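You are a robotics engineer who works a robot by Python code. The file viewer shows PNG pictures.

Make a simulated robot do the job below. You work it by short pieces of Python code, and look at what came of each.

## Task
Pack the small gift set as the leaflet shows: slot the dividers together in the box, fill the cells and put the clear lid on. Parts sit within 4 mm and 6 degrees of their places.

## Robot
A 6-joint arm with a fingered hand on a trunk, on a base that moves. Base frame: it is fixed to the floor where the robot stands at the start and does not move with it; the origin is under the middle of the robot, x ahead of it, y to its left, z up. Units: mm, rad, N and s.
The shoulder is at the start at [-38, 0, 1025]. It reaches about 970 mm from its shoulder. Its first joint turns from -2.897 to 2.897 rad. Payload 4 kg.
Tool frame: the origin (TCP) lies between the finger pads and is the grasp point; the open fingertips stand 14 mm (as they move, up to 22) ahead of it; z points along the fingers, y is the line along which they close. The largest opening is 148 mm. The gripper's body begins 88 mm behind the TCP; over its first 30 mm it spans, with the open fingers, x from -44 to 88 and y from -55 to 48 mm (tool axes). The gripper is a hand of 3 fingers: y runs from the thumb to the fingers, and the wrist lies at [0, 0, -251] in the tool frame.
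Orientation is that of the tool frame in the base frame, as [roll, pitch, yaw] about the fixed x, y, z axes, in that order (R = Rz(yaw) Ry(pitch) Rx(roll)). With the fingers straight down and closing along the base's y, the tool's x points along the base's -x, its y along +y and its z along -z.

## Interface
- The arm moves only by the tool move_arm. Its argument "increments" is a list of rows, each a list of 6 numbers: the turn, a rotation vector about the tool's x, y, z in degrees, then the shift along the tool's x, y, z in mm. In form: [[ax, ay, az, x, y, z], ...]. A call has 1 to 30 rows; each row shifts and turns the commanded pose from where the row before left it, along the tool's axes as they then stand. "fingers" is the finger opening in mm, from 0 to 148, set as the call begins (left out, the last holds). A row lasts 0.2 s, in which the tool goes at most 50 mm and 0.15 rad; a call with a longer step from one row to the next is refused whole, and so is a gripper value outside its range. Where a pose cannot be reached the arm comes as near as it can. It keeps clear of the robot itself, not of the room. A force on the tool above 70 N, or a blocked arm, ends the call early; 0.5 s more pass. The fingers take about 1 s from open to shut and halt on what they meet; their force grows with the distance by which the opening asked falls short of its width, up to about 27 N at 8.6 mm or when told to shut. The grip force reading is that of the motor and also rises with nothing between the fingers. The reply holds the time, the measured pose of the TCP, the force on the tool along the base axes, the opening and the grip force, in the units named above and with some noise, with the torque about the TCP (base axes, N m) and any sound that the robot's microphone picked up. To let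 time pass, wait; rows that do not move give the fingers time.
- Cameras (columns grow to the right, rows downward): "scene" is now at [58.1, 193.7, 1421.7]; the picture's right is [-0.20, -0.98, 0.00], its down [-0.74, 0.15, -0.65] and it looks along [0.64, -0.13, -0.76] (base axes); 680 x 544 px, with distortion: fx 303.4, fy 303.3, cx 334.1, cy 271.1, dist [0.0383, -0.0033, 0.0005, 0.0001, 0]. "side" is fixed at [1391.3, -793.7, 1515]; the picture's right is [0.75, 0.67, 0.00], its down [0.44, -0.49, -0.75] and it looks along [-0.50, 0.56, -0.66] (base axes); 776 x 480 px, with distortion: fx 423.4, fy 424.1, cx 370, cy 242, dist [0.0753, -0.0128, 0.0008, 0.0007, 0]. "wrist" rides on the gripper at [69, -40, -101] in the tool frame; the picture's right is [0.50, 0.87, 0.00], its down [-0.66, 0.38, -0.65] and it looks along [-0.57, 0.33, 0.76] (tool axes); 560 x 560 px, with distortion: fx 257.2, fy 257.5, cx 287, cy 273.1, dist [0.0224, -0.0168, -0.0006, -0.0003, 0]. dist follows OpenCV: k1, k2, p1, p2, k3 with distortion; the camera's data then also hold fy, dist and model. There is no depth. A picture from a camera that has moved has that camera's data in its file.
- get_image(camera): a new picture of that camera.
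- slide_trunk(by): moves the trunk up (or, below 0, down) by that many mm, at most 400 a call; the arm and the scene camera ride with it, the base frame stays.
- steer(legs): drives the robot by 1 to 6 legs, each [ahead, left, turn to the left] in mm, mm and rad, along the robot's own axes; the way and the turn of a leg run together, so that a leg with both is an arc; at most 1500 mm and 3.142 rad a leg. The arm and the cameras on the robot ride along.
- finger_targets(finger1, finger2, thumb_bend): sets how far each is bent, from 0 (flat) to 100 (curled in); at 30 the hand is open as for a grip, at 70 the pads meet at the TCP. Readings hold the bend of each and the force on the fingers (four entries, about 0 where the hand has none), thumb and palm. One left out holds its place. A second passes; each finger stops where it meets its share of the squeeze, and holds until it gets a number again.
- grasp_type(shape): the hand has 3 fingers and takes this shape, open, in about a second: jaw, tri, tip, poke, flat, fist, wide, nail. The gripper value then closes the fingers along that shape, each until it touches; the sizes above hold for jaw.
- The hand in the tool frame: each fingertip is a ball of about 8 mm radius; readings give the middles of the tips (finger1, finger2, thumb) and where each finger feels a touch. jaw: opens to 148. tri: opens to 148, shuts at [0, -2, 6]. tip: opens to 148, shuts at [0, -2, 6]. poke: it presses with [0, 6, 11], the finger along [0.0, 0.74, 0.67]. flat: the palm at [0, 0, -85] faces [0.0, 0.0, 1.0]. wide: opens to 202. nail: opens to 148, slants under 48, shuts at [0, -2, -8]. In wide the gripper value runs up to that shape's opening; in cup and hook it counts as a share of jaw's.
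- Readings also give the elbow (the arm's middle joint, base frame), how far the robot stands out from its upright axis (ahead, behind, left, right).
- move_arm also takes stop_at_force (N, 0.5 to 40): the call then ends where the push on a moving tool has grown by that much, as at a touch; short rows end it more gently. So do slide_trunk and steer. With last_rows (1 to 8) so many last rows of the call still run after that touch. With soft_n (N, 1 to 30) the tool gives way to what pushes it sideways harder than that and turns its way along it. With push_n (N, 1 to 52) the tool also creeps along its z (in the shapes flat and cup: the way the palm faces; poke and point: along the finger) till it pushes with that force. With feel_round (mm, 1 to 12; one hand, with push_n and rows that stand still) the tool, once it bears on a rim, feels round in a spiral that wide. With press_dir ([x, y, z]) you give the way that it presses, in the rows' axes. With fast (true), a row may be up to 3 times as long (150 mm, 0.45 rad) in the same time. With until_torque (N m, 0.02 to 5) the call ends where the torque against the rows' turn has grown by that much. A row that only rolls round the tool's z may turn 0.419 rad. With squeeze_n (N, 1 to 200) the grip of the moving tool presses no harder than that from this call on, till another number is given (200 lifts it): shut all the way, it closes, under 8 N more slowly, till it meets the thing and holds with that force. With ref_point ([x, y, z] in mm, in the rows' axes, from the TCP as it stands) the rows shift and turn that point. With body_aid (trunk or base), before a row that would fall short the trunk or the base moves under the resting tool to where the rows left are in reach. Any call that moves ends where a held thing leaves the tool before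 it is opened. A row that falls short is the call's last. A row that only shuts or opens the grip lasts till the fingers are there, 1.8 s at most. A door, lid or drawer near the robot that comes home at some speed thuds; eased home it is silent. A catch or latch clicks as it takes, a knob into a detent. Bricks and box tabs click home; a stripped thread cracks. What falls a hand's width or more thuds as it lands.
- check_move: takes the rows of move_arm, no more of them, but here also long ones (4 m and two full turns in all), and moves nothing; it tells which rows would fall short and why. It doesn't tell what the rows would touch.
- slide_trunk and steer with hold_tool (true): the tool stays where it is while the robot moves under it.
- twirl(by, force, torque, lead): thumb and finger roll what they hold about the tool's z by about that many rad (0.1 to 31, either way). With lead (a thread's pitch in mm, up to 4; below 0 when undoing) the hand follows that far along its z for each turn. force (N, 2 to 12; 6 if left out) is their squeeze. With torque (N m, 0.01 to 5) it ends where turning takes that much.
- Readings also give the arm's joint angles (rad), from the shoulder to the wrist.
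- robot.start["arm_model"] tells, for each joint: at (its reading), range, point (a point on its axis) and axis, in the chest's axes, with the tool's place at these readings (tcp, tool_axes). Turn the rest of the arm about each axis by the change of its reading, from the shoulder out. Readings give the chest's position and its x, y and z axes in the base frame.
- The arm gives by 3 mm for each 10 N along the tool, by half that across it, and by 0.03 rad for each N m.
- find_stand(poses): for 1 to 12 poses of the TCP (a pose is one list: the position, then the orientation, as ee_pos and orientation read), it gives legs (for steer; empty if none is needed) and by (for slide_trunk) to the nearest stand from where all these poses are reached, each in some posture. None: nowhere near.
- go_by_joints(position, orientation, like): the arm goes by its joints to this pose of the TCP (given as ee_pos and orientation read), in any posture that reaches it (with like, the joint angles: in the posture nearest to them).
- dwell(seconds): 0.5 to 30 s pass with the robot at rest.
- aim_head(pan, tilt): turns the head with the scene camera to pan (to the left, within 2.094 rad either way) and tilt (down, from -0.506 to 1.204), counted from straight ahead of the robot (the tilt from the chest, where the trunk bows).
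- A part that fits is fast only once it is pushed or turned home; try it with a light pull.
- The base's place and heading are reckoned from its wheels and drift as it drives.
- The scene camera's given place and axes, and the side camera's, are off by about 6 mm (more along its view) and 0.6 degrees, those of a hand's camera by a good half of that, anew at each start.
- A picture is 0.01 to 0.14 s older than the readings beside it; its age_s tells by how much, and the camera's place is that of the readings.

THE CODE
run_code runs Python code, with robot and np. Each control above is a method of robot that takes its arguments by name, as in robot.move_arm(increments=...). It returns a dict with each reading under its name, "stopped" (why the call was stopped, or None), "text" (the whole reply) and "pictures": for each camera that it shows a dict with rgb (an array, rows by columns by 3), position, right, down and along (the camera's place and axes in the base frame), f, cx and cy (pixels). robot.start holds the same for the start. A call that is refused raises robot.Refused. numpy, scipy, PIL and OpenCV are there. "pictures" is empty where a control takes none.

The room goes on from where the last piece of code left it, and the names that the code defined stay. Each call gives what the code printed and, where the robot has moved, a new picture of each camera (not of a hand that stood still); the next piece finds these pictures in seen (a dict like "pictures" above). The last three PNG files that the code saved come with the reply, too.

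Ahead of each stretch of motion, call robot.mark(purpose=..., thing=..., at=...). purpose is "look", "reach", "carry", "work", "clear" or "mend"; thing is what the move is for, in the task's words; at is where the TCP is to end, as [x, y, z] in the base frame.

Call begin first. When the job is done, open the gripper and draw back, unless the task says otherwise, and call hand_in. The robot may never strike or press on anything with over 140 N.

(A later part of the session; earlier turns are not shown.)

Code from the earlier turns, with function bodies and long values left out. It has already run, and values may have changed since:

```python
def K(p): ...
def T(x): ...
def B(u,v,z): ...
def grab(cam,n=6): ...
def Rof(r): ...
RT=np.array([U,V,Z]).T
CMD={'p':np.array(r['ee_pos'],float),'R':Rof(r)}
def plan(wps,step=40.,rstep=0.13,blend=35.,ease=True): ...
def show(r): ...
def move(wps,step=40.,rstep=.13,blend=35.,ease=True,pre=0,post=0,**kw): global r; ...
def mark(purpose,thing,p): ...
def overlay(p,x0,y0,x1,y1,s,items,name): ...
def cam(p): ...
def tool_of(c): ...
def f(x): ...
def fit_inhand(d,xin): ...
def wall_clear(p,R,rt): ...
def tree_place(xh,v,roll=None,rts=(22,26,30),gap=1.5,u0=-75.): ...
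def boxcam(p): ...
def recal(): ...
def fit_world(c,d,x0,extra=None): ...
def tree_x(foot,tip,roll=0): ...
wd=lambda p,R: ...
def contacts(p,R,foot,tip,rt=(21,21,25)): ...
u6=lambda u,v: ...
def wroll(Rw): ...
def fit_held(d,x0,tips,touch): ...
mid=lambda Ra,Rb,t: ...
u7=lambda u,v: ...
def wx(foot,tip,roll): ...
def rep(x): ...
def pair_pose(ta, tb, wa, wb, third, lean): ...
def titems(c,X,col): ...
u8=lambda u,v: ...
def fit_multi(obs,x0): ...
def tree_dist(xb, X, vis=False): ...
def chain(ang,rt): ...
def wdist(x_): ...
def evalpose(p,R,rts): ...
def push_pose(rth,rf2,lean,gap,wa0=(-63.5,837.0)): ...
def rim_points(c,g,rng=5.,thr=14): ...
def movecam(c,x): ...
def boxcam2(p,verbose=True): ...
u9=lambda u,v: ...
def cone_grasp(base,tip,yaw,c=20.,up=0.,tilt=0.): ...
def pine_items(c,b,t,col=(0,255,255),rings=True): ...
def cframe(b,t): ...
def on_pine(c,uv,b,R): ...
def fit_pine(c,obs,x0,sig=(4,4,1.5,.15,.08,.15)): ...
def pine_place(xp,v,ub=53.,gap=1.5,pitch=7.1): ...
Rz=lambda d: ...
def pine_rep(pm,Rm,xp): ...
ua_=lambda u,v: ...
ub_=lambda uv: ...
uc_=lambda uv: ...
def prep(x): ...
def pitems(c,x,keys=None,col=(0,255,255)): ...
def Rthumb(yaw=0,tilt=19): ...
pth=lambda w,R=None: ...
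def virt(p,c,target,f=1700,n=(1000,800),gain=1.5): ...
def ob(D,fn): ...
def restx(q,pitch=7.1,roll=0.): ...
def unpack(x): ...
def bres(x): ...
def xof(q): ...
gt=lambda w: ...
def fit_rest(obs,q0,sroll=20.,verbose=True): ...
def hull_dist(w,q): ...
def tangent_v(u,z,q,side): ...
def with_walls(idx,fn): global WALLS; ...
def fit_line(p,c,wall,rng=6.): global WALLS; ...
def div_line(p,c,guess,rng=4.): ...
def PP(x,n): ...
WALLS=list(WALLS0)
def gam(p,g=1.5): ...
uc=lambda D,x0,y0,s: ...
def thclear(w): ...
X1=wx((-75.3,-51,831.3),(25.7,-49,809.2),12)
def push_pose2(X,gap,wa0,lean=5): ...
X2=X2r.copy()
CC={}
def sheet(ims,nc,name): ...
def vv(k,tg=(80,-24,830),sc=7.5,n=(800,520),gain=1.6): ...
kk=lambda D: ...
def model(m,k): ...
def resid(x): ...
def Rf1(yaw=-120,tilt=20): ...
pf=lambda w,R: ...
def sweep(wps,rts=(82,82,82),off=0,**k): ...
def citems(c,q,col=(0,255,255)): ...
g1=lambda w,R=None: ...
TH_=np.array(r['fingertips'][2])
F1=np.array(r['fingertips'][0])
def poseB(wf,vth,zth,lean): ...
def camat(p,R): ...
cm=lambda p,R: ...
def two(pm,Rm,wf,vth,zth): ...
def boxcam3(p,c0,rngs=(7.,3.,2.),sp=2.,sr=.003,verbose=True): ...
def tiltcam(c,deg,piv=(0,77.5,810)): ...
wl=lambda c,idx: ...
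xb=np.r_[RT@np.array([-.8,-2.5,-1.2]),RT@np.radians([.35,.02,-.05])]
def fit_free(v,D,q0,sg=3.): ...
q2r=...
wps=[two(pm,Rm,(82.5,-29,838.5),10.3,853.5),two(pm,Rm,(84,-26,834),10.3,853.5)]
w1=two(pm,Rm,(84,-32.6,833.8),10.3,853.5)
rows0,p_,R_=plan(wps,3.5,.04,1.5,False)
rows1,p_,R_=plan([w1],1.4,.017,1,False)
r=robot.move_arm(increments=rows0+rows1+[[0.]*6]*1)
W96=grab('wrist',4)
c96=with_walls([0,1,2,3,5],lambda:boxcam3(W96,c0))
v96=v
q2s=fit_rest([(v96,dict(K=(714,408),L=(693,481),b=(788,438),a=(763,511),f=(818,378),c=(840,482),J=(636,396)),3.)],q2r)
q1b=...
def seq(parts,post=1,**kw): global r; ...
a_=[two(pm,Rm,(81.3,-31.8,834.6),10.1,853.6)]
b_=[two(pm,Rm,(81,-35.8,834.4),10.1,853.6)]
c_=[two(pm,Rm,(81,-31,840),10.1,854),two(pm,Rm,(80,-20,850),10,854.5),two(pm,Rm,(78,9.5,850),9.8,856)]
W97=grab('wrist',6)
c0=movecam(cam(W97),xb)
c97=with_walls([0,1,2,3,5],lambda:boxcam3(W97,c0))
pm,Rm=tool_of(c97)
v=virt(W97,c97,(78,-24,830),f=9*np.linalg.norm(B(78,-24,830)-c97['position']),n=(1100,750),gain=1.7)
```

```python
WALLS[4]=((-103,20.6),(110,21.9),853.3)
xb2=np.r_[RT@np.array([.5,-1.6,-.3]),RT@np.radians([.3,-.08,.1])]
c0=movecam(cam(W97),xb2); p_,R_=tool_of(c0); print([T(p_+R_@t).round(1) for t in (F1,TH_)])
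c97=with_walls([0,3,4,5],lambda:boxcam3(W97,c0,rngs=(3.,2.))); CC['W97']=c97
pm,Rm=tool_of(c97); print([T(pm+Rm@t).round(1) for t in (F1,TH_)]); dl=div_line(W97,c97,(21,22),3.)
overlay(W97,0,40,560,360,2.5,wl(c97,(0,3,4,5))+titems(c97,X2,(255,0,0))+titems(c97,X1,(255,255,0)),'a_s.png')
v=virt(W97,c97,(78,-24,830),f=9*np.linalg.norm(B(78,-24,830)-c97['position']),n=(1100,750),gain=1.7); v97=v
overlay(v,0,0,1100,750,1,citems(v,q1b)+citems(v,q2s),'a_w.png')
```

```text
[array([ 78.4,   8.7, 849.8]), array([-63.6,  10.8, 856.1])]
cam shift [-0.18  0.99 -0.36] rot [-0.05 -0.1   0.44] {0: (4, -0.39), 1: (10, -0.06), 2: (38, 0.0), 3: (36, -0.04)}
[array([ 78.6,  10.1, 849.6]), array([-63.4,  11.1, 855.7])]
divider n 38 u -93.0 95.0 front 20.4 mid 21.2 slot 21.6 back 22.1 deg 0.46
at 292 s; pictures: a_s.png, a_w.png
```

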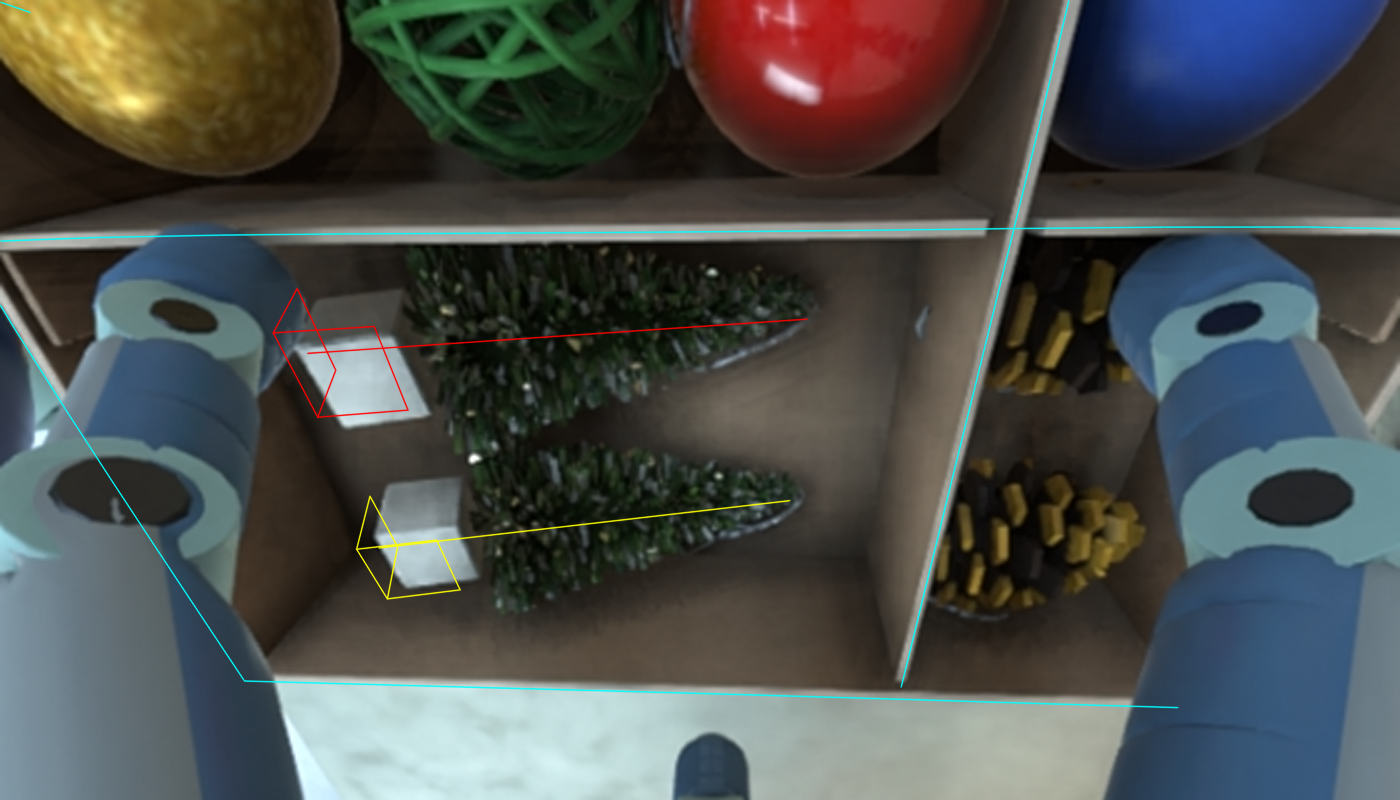

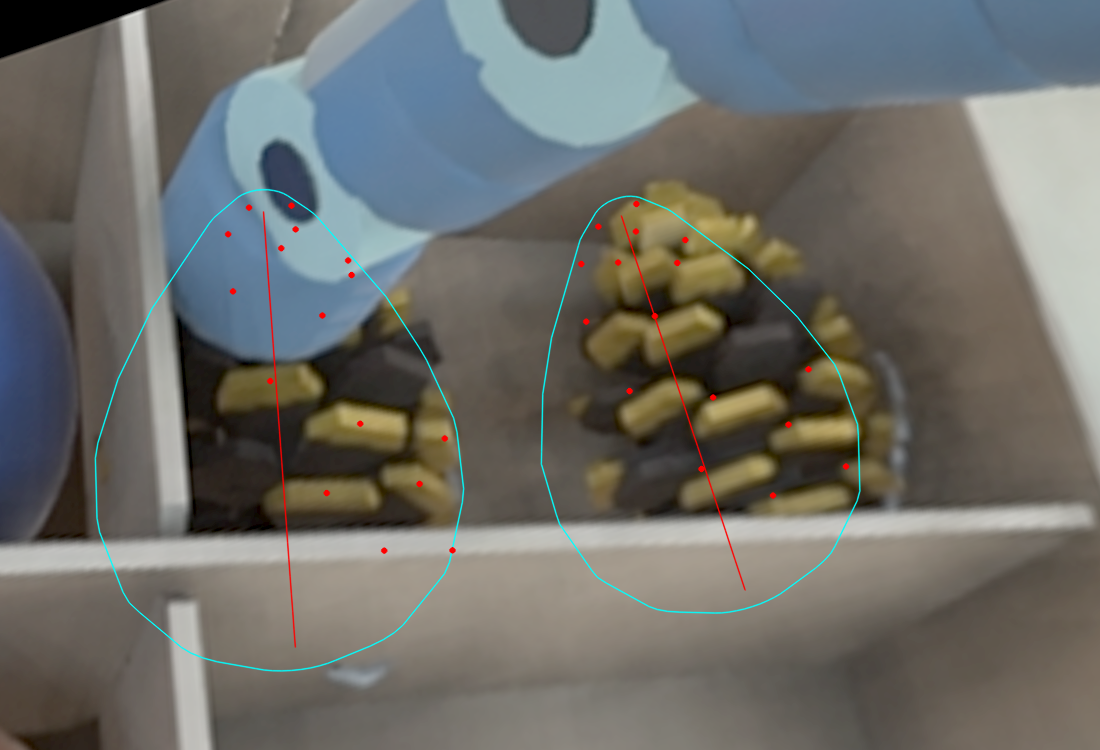

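```python
q2n=np.array([54,-50.1,822.7,0,0.4,-35.])
a_=two(pm,Rm,(78,11.7,844),10.8,854); b_=two(pm,Rm,(78,11.8,837),10.8,852.5)
mark('mend','left pine cone',b_[0])
seq([([a_],3,.04,0),([b_],.6,.008,0)],post=0,stop_at_force=1.0)
W98=grab('wrist',4); c0=movecam(cam(W98),xb2); c98=with_walls([0,3,4,5],lambda:boxcam3(W98,c0,rngs=(3.,2.))); CC['W98']=c98
pm,Rm=tool_of(c98); print([T(pm+Rm@t).round(1) for t in (F1,TH_)]); dl=div_line(W98,c98,(21,22),3.)
tc=r.get('touch'); print(tc)
if tc and tc[0] is not None and not isinstance(tc[0],str): print('touch dir',RT.T@Rm@(np.array(tc[0])-np.array(r['fingertips'][0])))
v=virt(W98,c98,(78,-24,830),f=9*np.linalg.norm(B(78,-24,830)-c98['position']),n=(1100,750),gain=1.7)
overlay(v,0,0,1100,750,1,citems(v,q1b)+citems(v,q2n),'a_w.png')
```

```text
t 293.6 tcp [  7.7  -30.97 852.5 ] err [-0.6   1.95  1.98] rot err [-0.28, -1.46, 0.31] F [1.28 0.62 0.4 ] M [0.03, -0.08, -0.04] w 147.5 grip 0.1 [1.0, 0.0, 0.1, 0.0, 0.0, 0.0] tips [[71.8, 40.9, 6.3], [-70.6, 39.4, 6.3], [0.0, -81.9, 5.8]] j [-0.084, 0.206, 0.0, 2.119, 0.035, 0.723, 0.447] stopped stopped in row 6: the force on the tool changed by as much as was asked; the commanded pose now lies on the row's line, as far along as the tool got
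   > touch: [[70.7, 40.6, 12.4], -, -]
   > joints allow a turn about the tool's z of: [2.443, -3.316]
   > stopped in row 6: the force on the tool changed by as much as was asked; the commanded pose now lies on the row's line, as far along as the tool got
cam shift [ 0.3  -0.6  -1.21] rot [ 0.01 -0.12  0.26] {0: (4, -0.7), 1: (5, -0.21), 2: (37, 0.02), 3: (35, -0.05)}
[array([ 78.8,   9.8, 841.6]), array([-62.8,   9.1, 853.9])]
divider n 36 u -88.0 90.0 front 20.4 mid 21.3 slot 21.7 back 22.2 deg 0.49
[[70.7, 40.6, 12.4], None, None]
touch dir [-1.34 -0.5  -6.04]
at 294 s; pictures: scene, wrist, side, a_w.png
```

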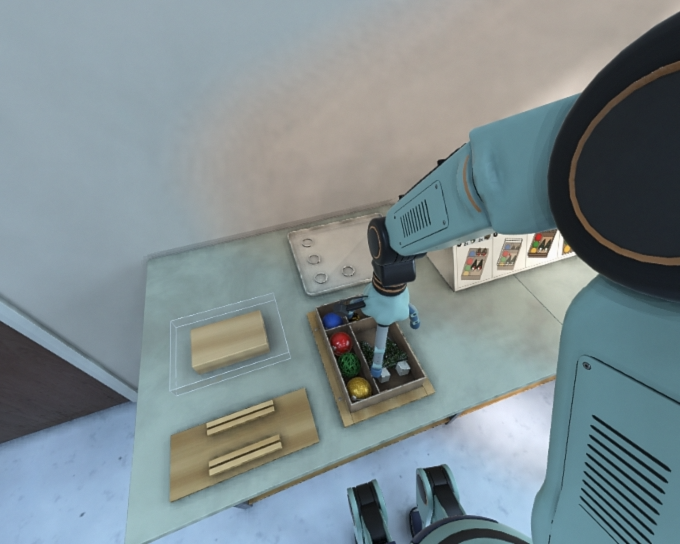

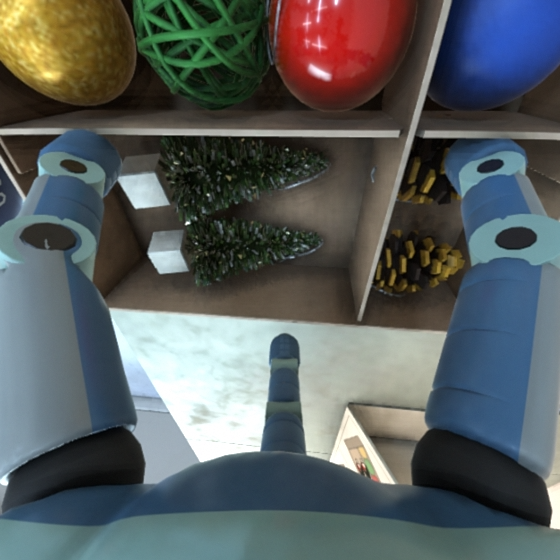

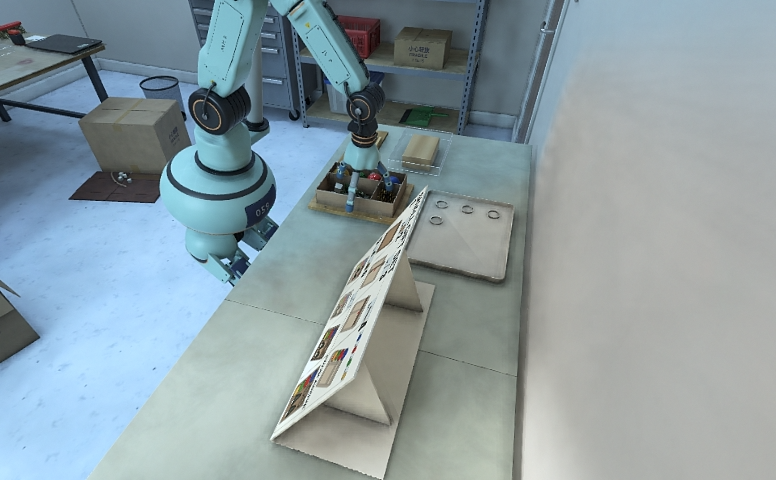

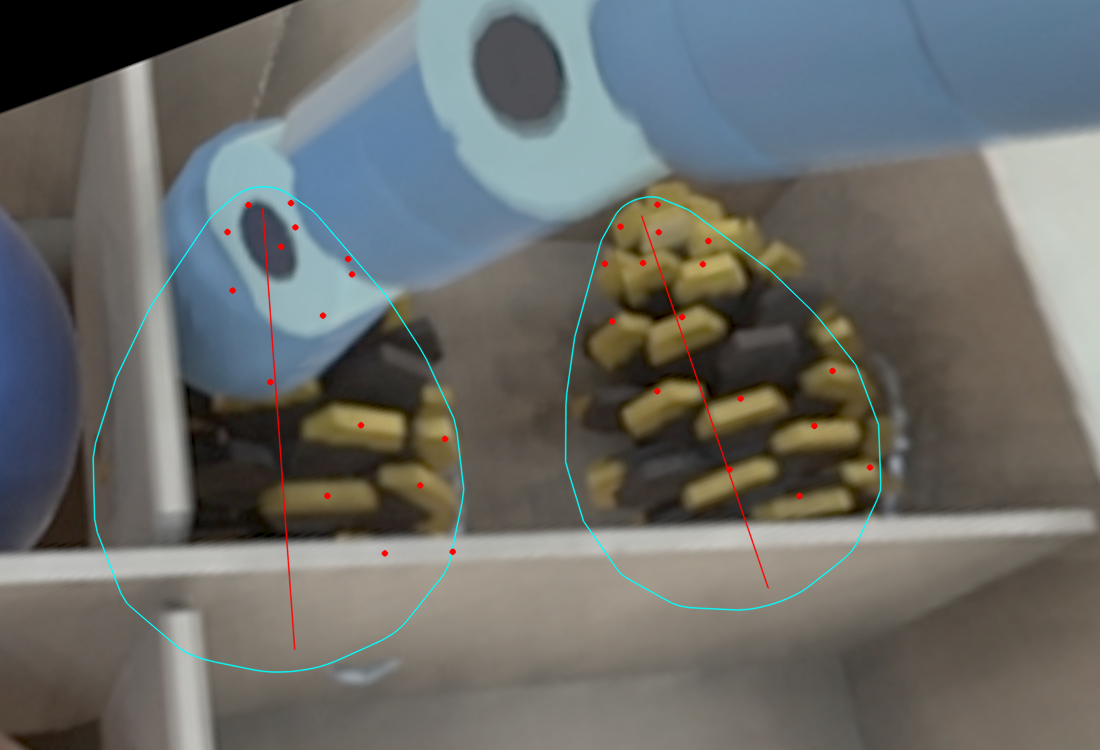

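```python
f0=T(pm+Rm@F1)
a_=two(pm,Rm,(78.8,12.9,f0[2]+1.0),10.9,854); b_=two(pm,Rm,(78.8,12.9,f0[2]-4),10.9,853)
mark('mend','left pine cone',b_[0])
move([two(pm,Rm,(78.8,10.8,f0[2]+1.2),9.7,854),a_],step=1.5,rstep=.02,blend=.5,ease=False)
move([b_],step=.5,rstep=.007,ease=False,stop_at_force=1.0)
W99=grab('wrist',3); c0=movecam(cam(W99),xb2); c99=with_walls([0,3,4,5],lambda:boxcam3(W99,c0,rngs=(3.,2.))); CC['W99']=c99
pm,Rm=tool_of(c99); print([T(pm+Rm@t).round(1) for t in (F1,TH_)]); dl=div_line(W99,c99,(21,22),3.)
tc=r.get('touch'); print(tc)
if tc and tc[0] is not None: print('touch dir',RT.T@Rm@(np.array(tc[0])-np.array(r['fingertips'][0])))
v=virt(W99,c99,(78,-24,830),f=9*np.linalg.norm(B(78,-24,830)-c99['position']),n=(1100,750),gain=1.7)
overlay(v,0,0,1100,750,1,citems(v,q1b)+citems(v,q2n),'a_w.png')
```

```text
t 294.9 tcp [  7.03 -29.56 853.2 ] err [-1.01 -1.06  0.2 ] rot err [-0.18, -0.23, 0.06] F [ 0.12 -0.94  0.5 ] M [0.0, -0.02, -0.03] w 147.5 grip 0.1 [0.7, 0.1, 0.0, 0.0, 0.0, 0.0] tips [[71.2, 42.0, 5.5], [-70.6, 39.4, 6.3], [0.0, -81.9, 5.8]] j [-0.091, 0.199, 0.0, 2.128, 0.03, 0.709, 0.449] stopped None
   > touch: [[70.8, 40.0, 12.5], -, -]
   > joints allow a turn about the tool's z of: [2.443, -3.316]
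t 296.3 tcp [  7.72 -30.21 852.6 ] err [-0.61 -1.68  2.61] rot err [0.4, -1.19, -0.11] F [-0.78  0.47  0.6 ] M [0.05, -0.03, 0.01] w 147.1 grip 0.2 [0.8, 0.0, 0.1, 0.1, 0.0, 0.1] tips [[71.2, 42.0, 5.5], [-70.6, 39.4, 6.3], [0.0, -81.9, 5.8]] j [-0.086, 0.209, 0.0, 2.114, 0.04, 0.728, 0.436] stopped stopped in row 5: the force on the tool changed by as much as was asked; the commanded pose now lies on the row's line, as far along as the tool got
   > touch: [[70.8, 40.9, 12.8], -, -]
   > joints allow a turn about the tool's z of: [2.443, -3.316]
   > stopped in row 5: the force on the tool changed by as much as was asked; the commanded pose now lies on the row's line, as far along as the tool got
cam shift [-0.01 -0.41  0.56] rot [-0.18 -0.07  0.03] {0: (3, -0.97), 1: (7, -0.01), 2: (38, -0.01), 3: (36, -0.07)}
[array([ 79.3,  12.1, 841.7]), array([-62.3,  10.7, 854.3])]
divider n 38 u -93.0 95.0 front 19.9 mid 21.2 slot 21.8 back 22.5 deg 0.72
[[70.8, 40.9, 12.8], None, None]
touch dir [-1.8   0.57 -7.15]
at 297 s; pictures: scene, wrist, side, a_w.png
```

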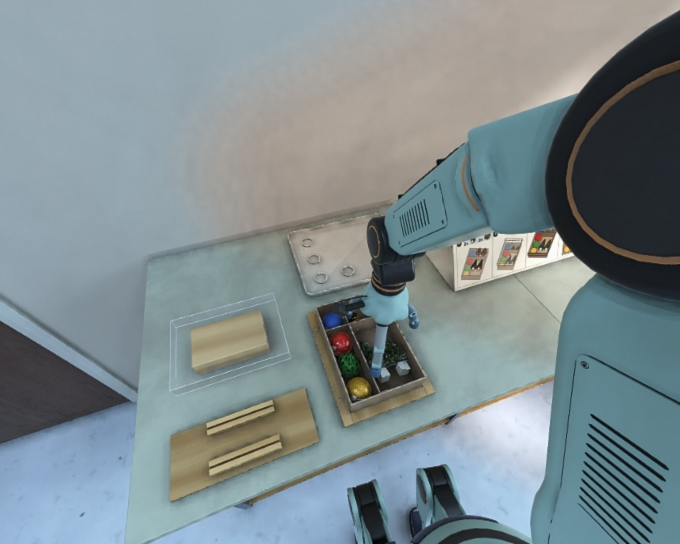

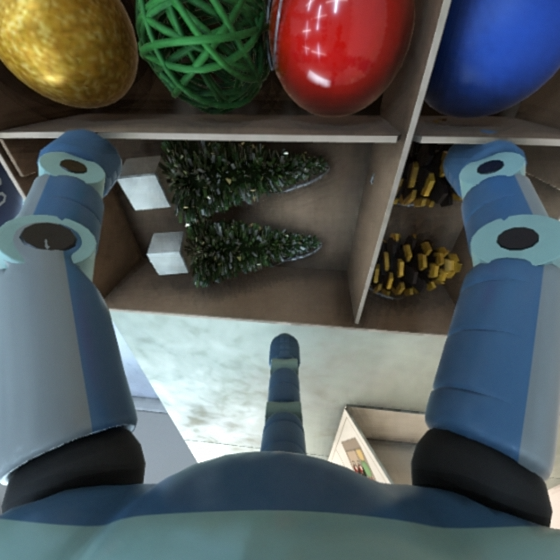

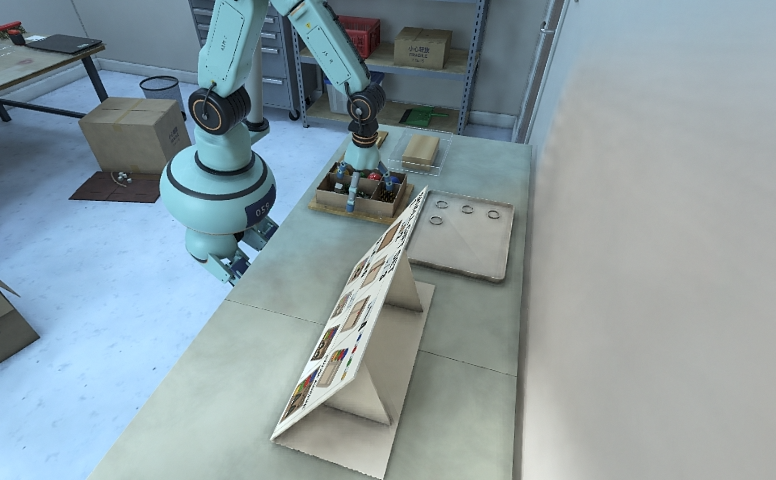

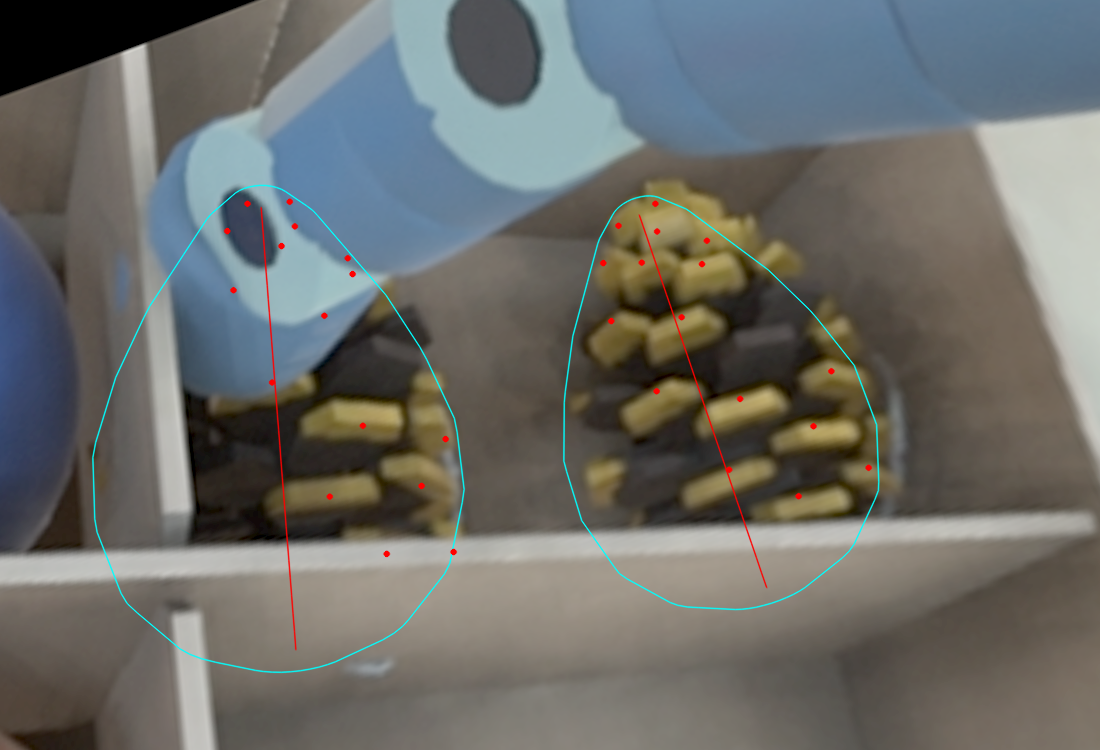

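```python
f0=T(pm+Rm@F1); t0=T(pm+Rm@TH_)
a_=two(pm,Rm,(f0[0]+.8,f0[1]-5,f0[2]-.5),t0[1]-.3,t0[2])
mark('mend','left pine cone',a_[0])
move([a_],step=.7,rstep=.009,ease=False,post=1)
W100=grab('wrist',3); c0=movecam(cam(W100),xb2); c100=with_walls([0,3,4,5],lambda:boxcam3(W100,c0,rngs=(3.,2.))); CC['W100']=c100
pm,Rm=tool_of(c100); print([T(pm+Rm@t).round(1) for t in (F1,TH_)]); dl=div_line(W100,c100,(21,22),3.)
tc=r.get('touch'); print(tc)
if tc and tc[0] is not None: print('touch dir',RT.T@Rm@(np.array(tc[0])-np.array(r['fingertips'][0])))
v=virt(W100,c100,(78,-24,830),f=9*np.linalg.norm(B(78,-24,830)-c100['position']),n=(1100,750),gain=1.7); v100=v
overlay(v,0,0,1100,750,1,citems(v,q1b)+citems(v,q2n),'a_w.png')
```

```text
t 297.9 tcp [  7.23 -30.09 852.7 ] err [0.02 2.75 0.22] rot err [0.12, 0.37, 0.28] F [1.38 0.36 1.7 ] M [0.03, -0.11, 0.07] w 146.2 grip 0.0 [1.3, 0.0, 0.0, 0.1, 0.1, 0.0] tips [[70.5, 40.1, 5.7], [-70.6, 39.4, 6.3], [0.0, -81.9, 5.8]] j [-0.082, 0.211, 0.0, 2.112, 0.044, 0.735, 0.459] stopped None
   > touch: [[70.2, 41.4, 12.6], -, -]
   > joints allow a turn about the tool's z of: [2.443, -3.491]
cam shift [1.39 0.18 0.88] rot [ 0.05 -0.12  0.16] {0: (2, -1.71), 1: (5, -0.32), 2: (37, 0.02), 3: (35, -0.03)}
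[array([ 79.1,   8.7, 840.4]), array([-62.3,  10.8, 854.6])]
divider n 37 u -93.0 90.0 front 20.2 mid 21.3 slot 21.7 back 22.3 deg 0.56
[[70.2, 41.4, 12.6], None, None]
touch dir [ 0.27 -0.52 -7.  ]
at 298 s; pictures: scene, wrist, side, a_w.png
```

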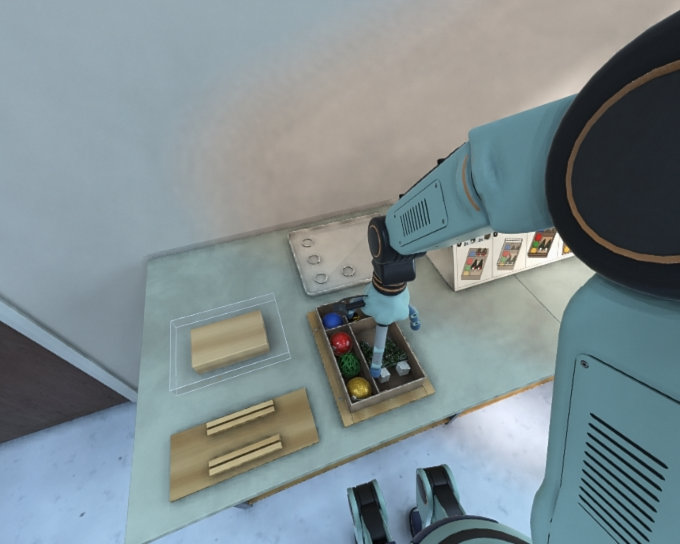

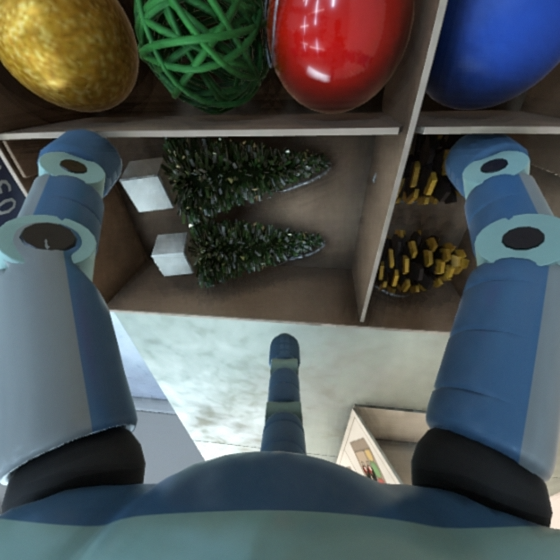

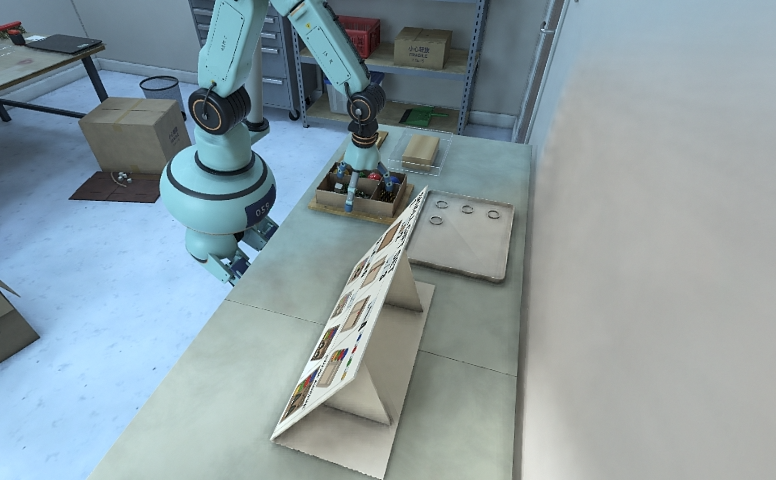

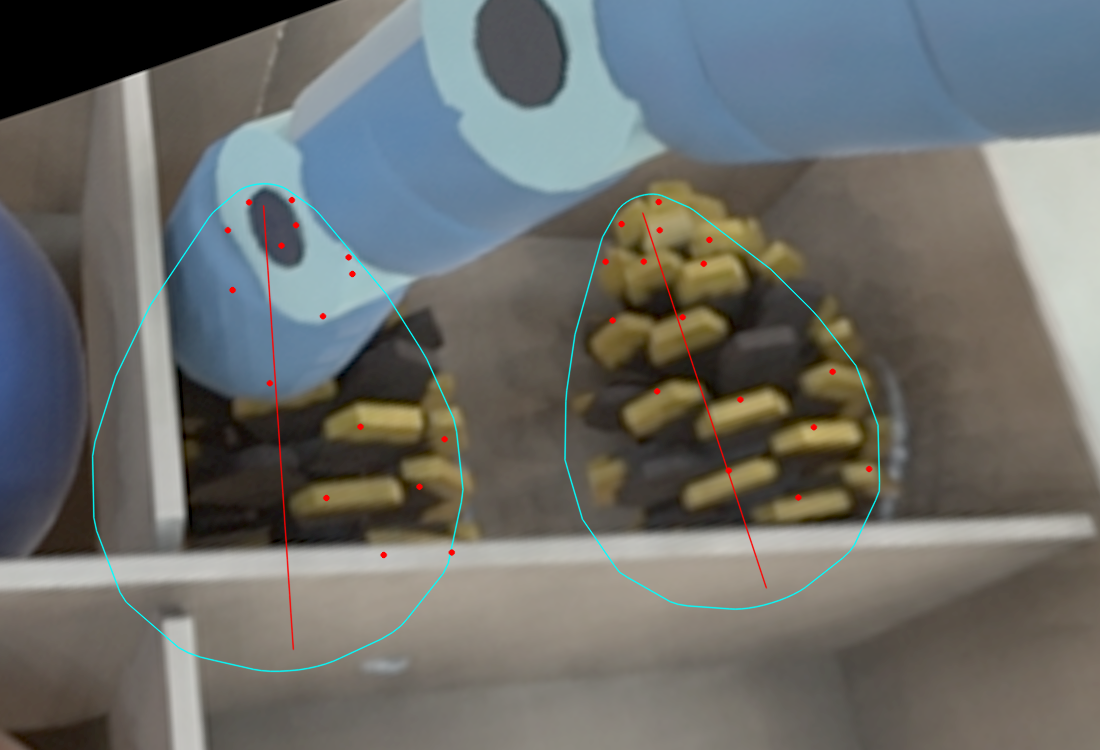

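```python
f0=T(pm+Rm@F1); t0=T(pm+Rm@TH_)
a_=two(pm,Rm,(f0[0]+.8,f0[1]-5,f0[2]),t0[1]-.2,t0[2])
mark('mend','left pine cone',a_[0])
move([a_],step=.7,rstep=.009,ease=False,post=1)
W101=grab('wrist',3); c0=movecam(cam(W101),xb2); c101=with_walls([0,3,4,5],lambda:boxcam3(W101,c0,rngs=(3.,2.))); CC['W101']=c101
pm,Rm=tool_of(c101); print([T(pm+Rm@t).round(1) for t in (F1,TH_)]); dl=div_line(W101,c101,(21,22),3.)
tc=r.get('touch'); print(tc)
if tc and tc[0] is not None: print('touch dir',RT.T@Rm@(np.array(tc[0])-np.array(r['fingertips'][0])))
v=virt(W101,c101,(78,-24,830),f=9*np.linalg.norm(B(78,-24,830)-c101['position']),n=(1100,750),gain=1.7); v101=v
overlay(v,0,0,1100,750,1,citems(v,q1b)+citems(v,q2n),'a_w.png')
```

```text
t 299.7 tcp [  5.24 -33.69 853.9 ] err [-1.43  1.7   1.25] rot err [-0.32, 0.25, 0.32] F [0.53 1.63 2.9 ] M [0.14, -0.18, 0.04] w 147.3 grip 0.0 [2.5, 0.0, 0.0, 0.0, 0.1, 0.0] tips [[70.5, 41.0, 5.5], [-70.6, 39.4, 6.3], [0.0, -81.9, 5.8]] j [-0.079, 0.204, 0.0, 2.117, 0.037, 0.733, 0.496] stopped None
   > touch: [[70.9, 40.9, 11.8], -, -]
   > joints allow a turn about the tool's z of: [2.443, -3.491]
cam shift [2.15 0.6  0.14] rot [-1.09  0.56  0.15] {0: (10, -0.07), 1: (3, -2.07), 2: (37, -0.0), 3: (34, -0.06)}
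[array([ 79.8,   3.5, 842. ]), array([-61.4,  11. , 856.7])]
divider n 37 u -93.0 90.0 front 20.4 mid 21.2 slot 21.6 back 22.1 deg 0.47
[[70.9, 40.9, 11.8], None, None]
touch dir [-0.51  0.6  -6.26]
at 300 s; pictures: scene, wrist, side, a_w.png
```

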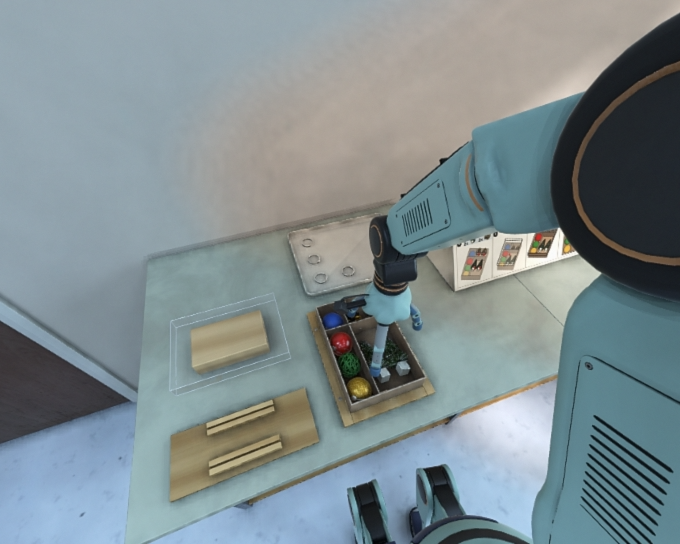

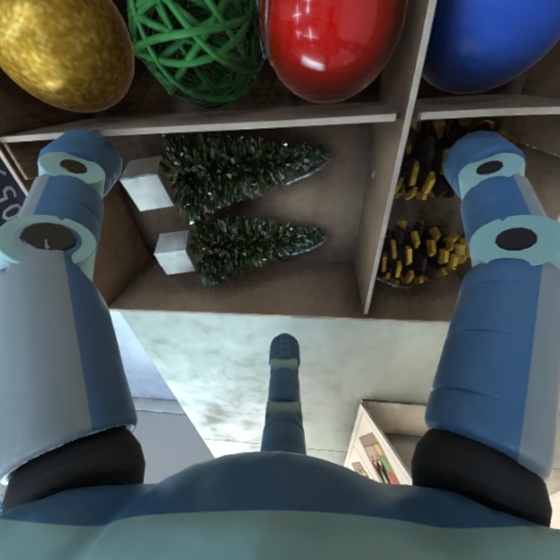

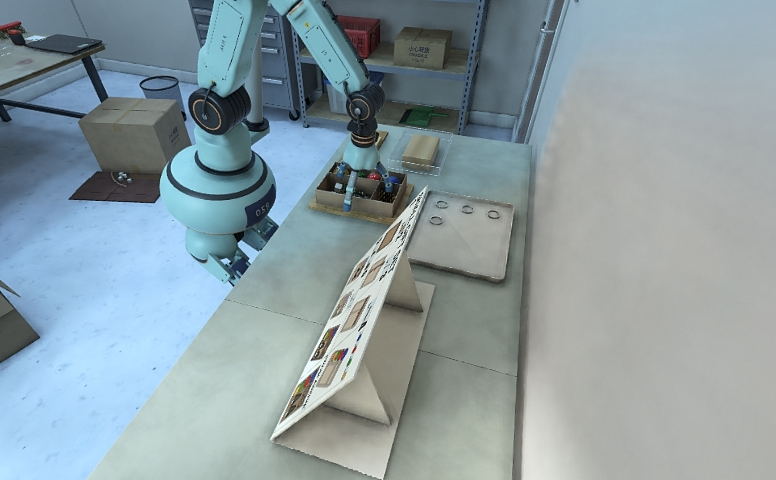

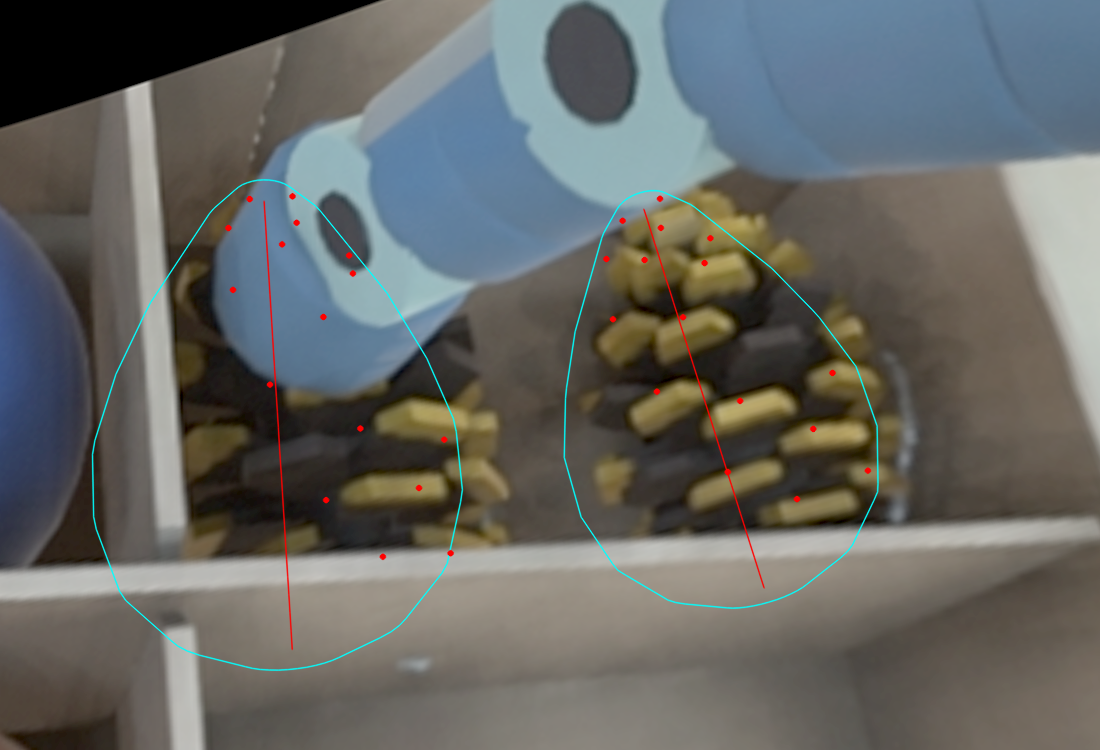

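```python
c101=with_walls([4,5],lambda:boxcam3(W101,movecam(cam(W101),xb2),rngs=(3.,2.),sp=1.,sr=.002)); pm,Rm=tool_of(c101)
f0=T(pm+Rm@F1); t0=T(pm+Rm@TH_); print(f0,t0)
a_=two(pm,Rm,(f0[0]+3.2,f0[1]-1.6,f0[2]-.4),t0[1],t0[2])
mark('mend','left pine cone',a_[0])
move([a_],step=.5,rstep=.009,ease=False,post=2)
W102=grab('wrist',3); c0=movecam(cam(W102),xb2); c102=with_walls([4,5],lambda:boxcam3(W102,c0,rngs=(3.,2.),sp=1.,sr=.002)); CC['W102']=c102
pm,Rm=tool_of(c102); print([T(pm+Rm@t).round(1) for t in (F1,TH_)])
v=virt(W102,c102,(78,-24,830),f=9*np.linalg.norm(B(78,-24,830)-c102['position']),n=(1100,750),gain=1.7); v102=v
overlay(v,0,0,1100,750,1,citems(v,q1b)+citems(v,q2n),'a_w.png')
```

```text
cam shift [ 1.17 -1.18  0.02] rot [-0.11 -0.05  0.33] {0: (37, 0.0), 1: (34, -0.05)}
[ 80.06   3.74 841.87] [-61.3   10.65 855.25]
t 301.7 tcp [  7.49 -35.5  852.5 ] err [-1.98  0.7   0.01] rot err [0.16, 0.21, 0.44] F [-0.61  0.83  2.8 ] M [0.12, -0.22, 0.09] w 147.3 grip 0.0 [2.9, 0.0, 0.0, 0.0, 0.0, 0.1] tips [[70.5, 41.0, 5.5], [-70.6, 39.4, 6.3], [0.0, -81.9, 5.8]] j [-0.07, 0.213, 0.0, 2.107, 0.047, 0.737, 0.485] stopped None
   > mean force: [-0.85, 0.24, 3.57]
   > touch: [[70.9, 40.0, 12.5], -, -]
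   > joints allow a turn about the tool's z of: [2.443, -3.491]
cam shift [ 1.02  0.64 -0.14] rot [-0.07 -0.05  0.33] {0: (37, -0.0), 1: (34, -0.03)}
[array([ 82.6,   2.9, 841.2]), array([-58.7,  10.8, 855.2])]
at 302 s; pictures: scene, wrist, side, a_w.png
```

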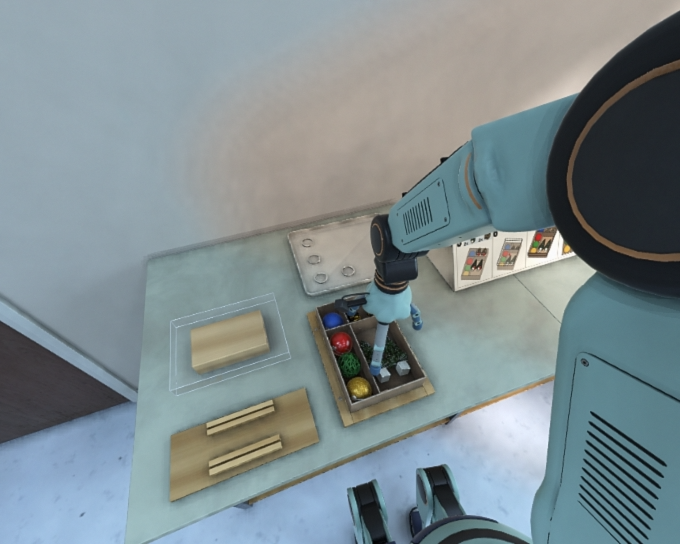

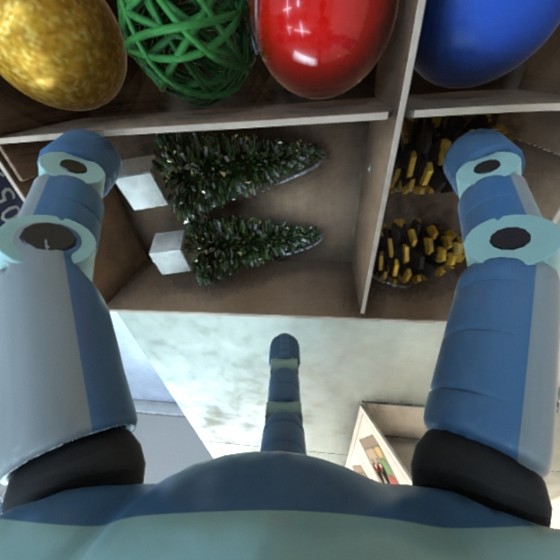

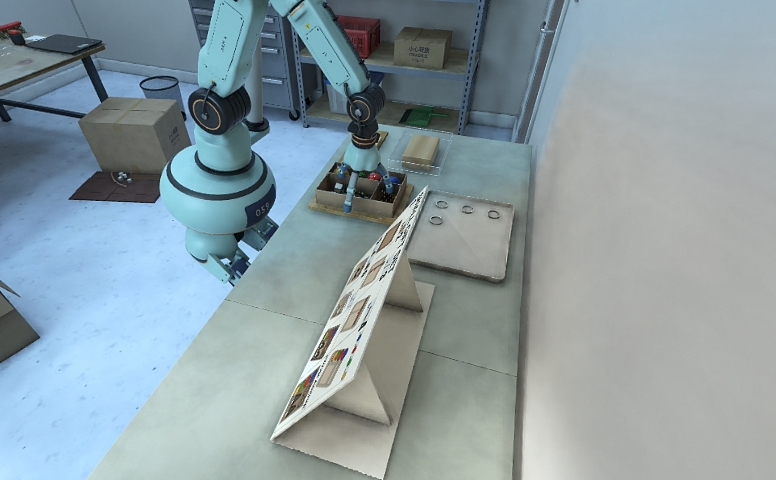

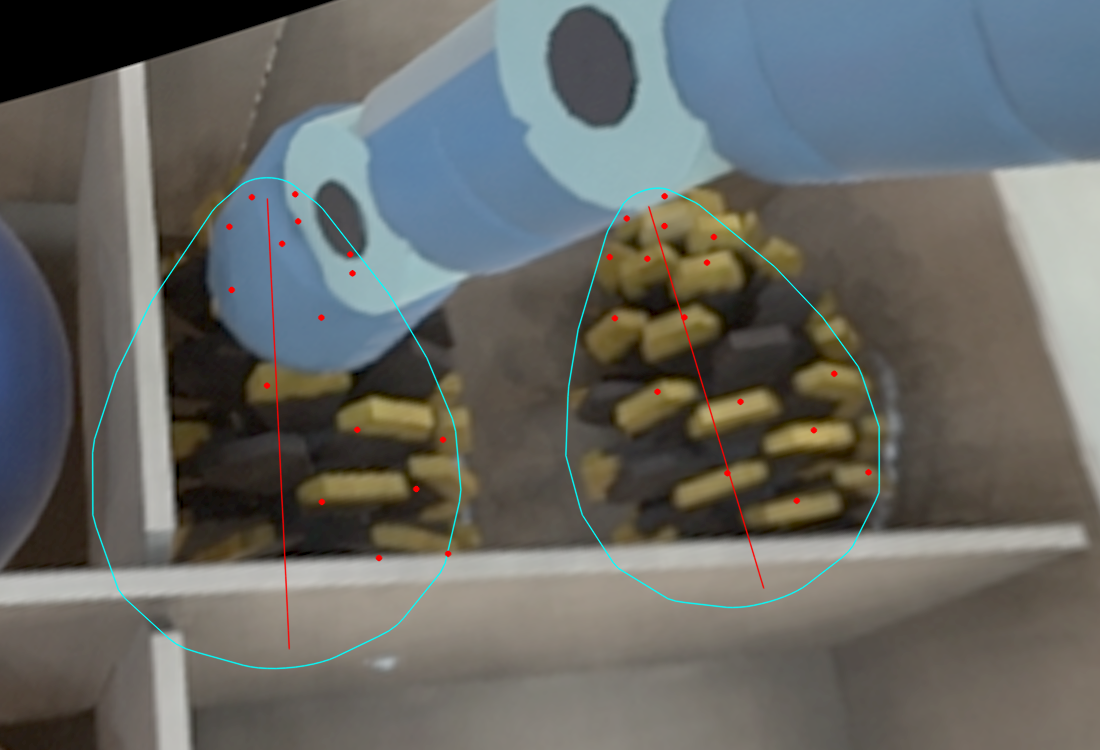

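```python
f0=T(pm+Rm@F1)
wps=[two(pm,Rm,(f0[0]-1,f0[1]+1,846),10.6,855.5),two(pm,Rm,(68,9.5,847),10.5,855.5),two(pm,Rm,(62.5,12.4,844),10.6,854.5)]
b_=two(pm,Rm,(62.5,12.6,833),10.6,853)
mark('mend','left pine cone',b_[0])
move(wps,step=5,rstep=.05,blend=2,ease=False)
W103=grab('wrist',3); c0=movecam(cam(W103),xb2); c103=with_walls([4,5],lambda:boxcam3(W103,c0,rngs=(3.,2.),sp=1.,sr=.002)); CC['W103']=c103
pm,Rm=tool_of(c103); print([T(pm+Rm@t).round(1) for t in (F1,TH_)])
v=virt(W103,c103,(78,-24,830),f=9*np.linalg.norm(B(78,-24,830)-c103['position']),n=(1100,750),gain=1.7); v103=v
overlay(v,0,0,1100,750,1,citems(v,q1b)+citems(v,q2n),'a_w.png')
```

```text
t 303.1 tcp [ -8.51 -30.57 853.  ] err [-0.45  0.75 -0.22] rot err [-0.31, 0.49, 0.14] F [-0.47  0.66  0.4 ] M [-0.03, 0.03, 0.01] w 147.4 grip 0.0 [0.1, 0.0, 0.1, 0.0, 0.0, 0.0] tips [[70.5, 41.0, 5.5], [-70.6, 39.4, 6.3], [0.0, -81.9, 5.8]] j [-0.084, 0.169, 0.0, 2.18, 0.037, 0.689, 0.445] stopped None
   > joints allow a turn about the tool's z of: [2.443, -3.316]
cam shift [ 0.54  0.7  -0.12] rot [-0.17 -0.05  0.38] {0: (34, -0.01), 1: (35, -0.03)}
[array([ 63.2,  11.6, 842. ]), array([-78.5,  10.4, 853.1])]
at 303 s; pictures: scene, wrist, side, a_w.png
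```

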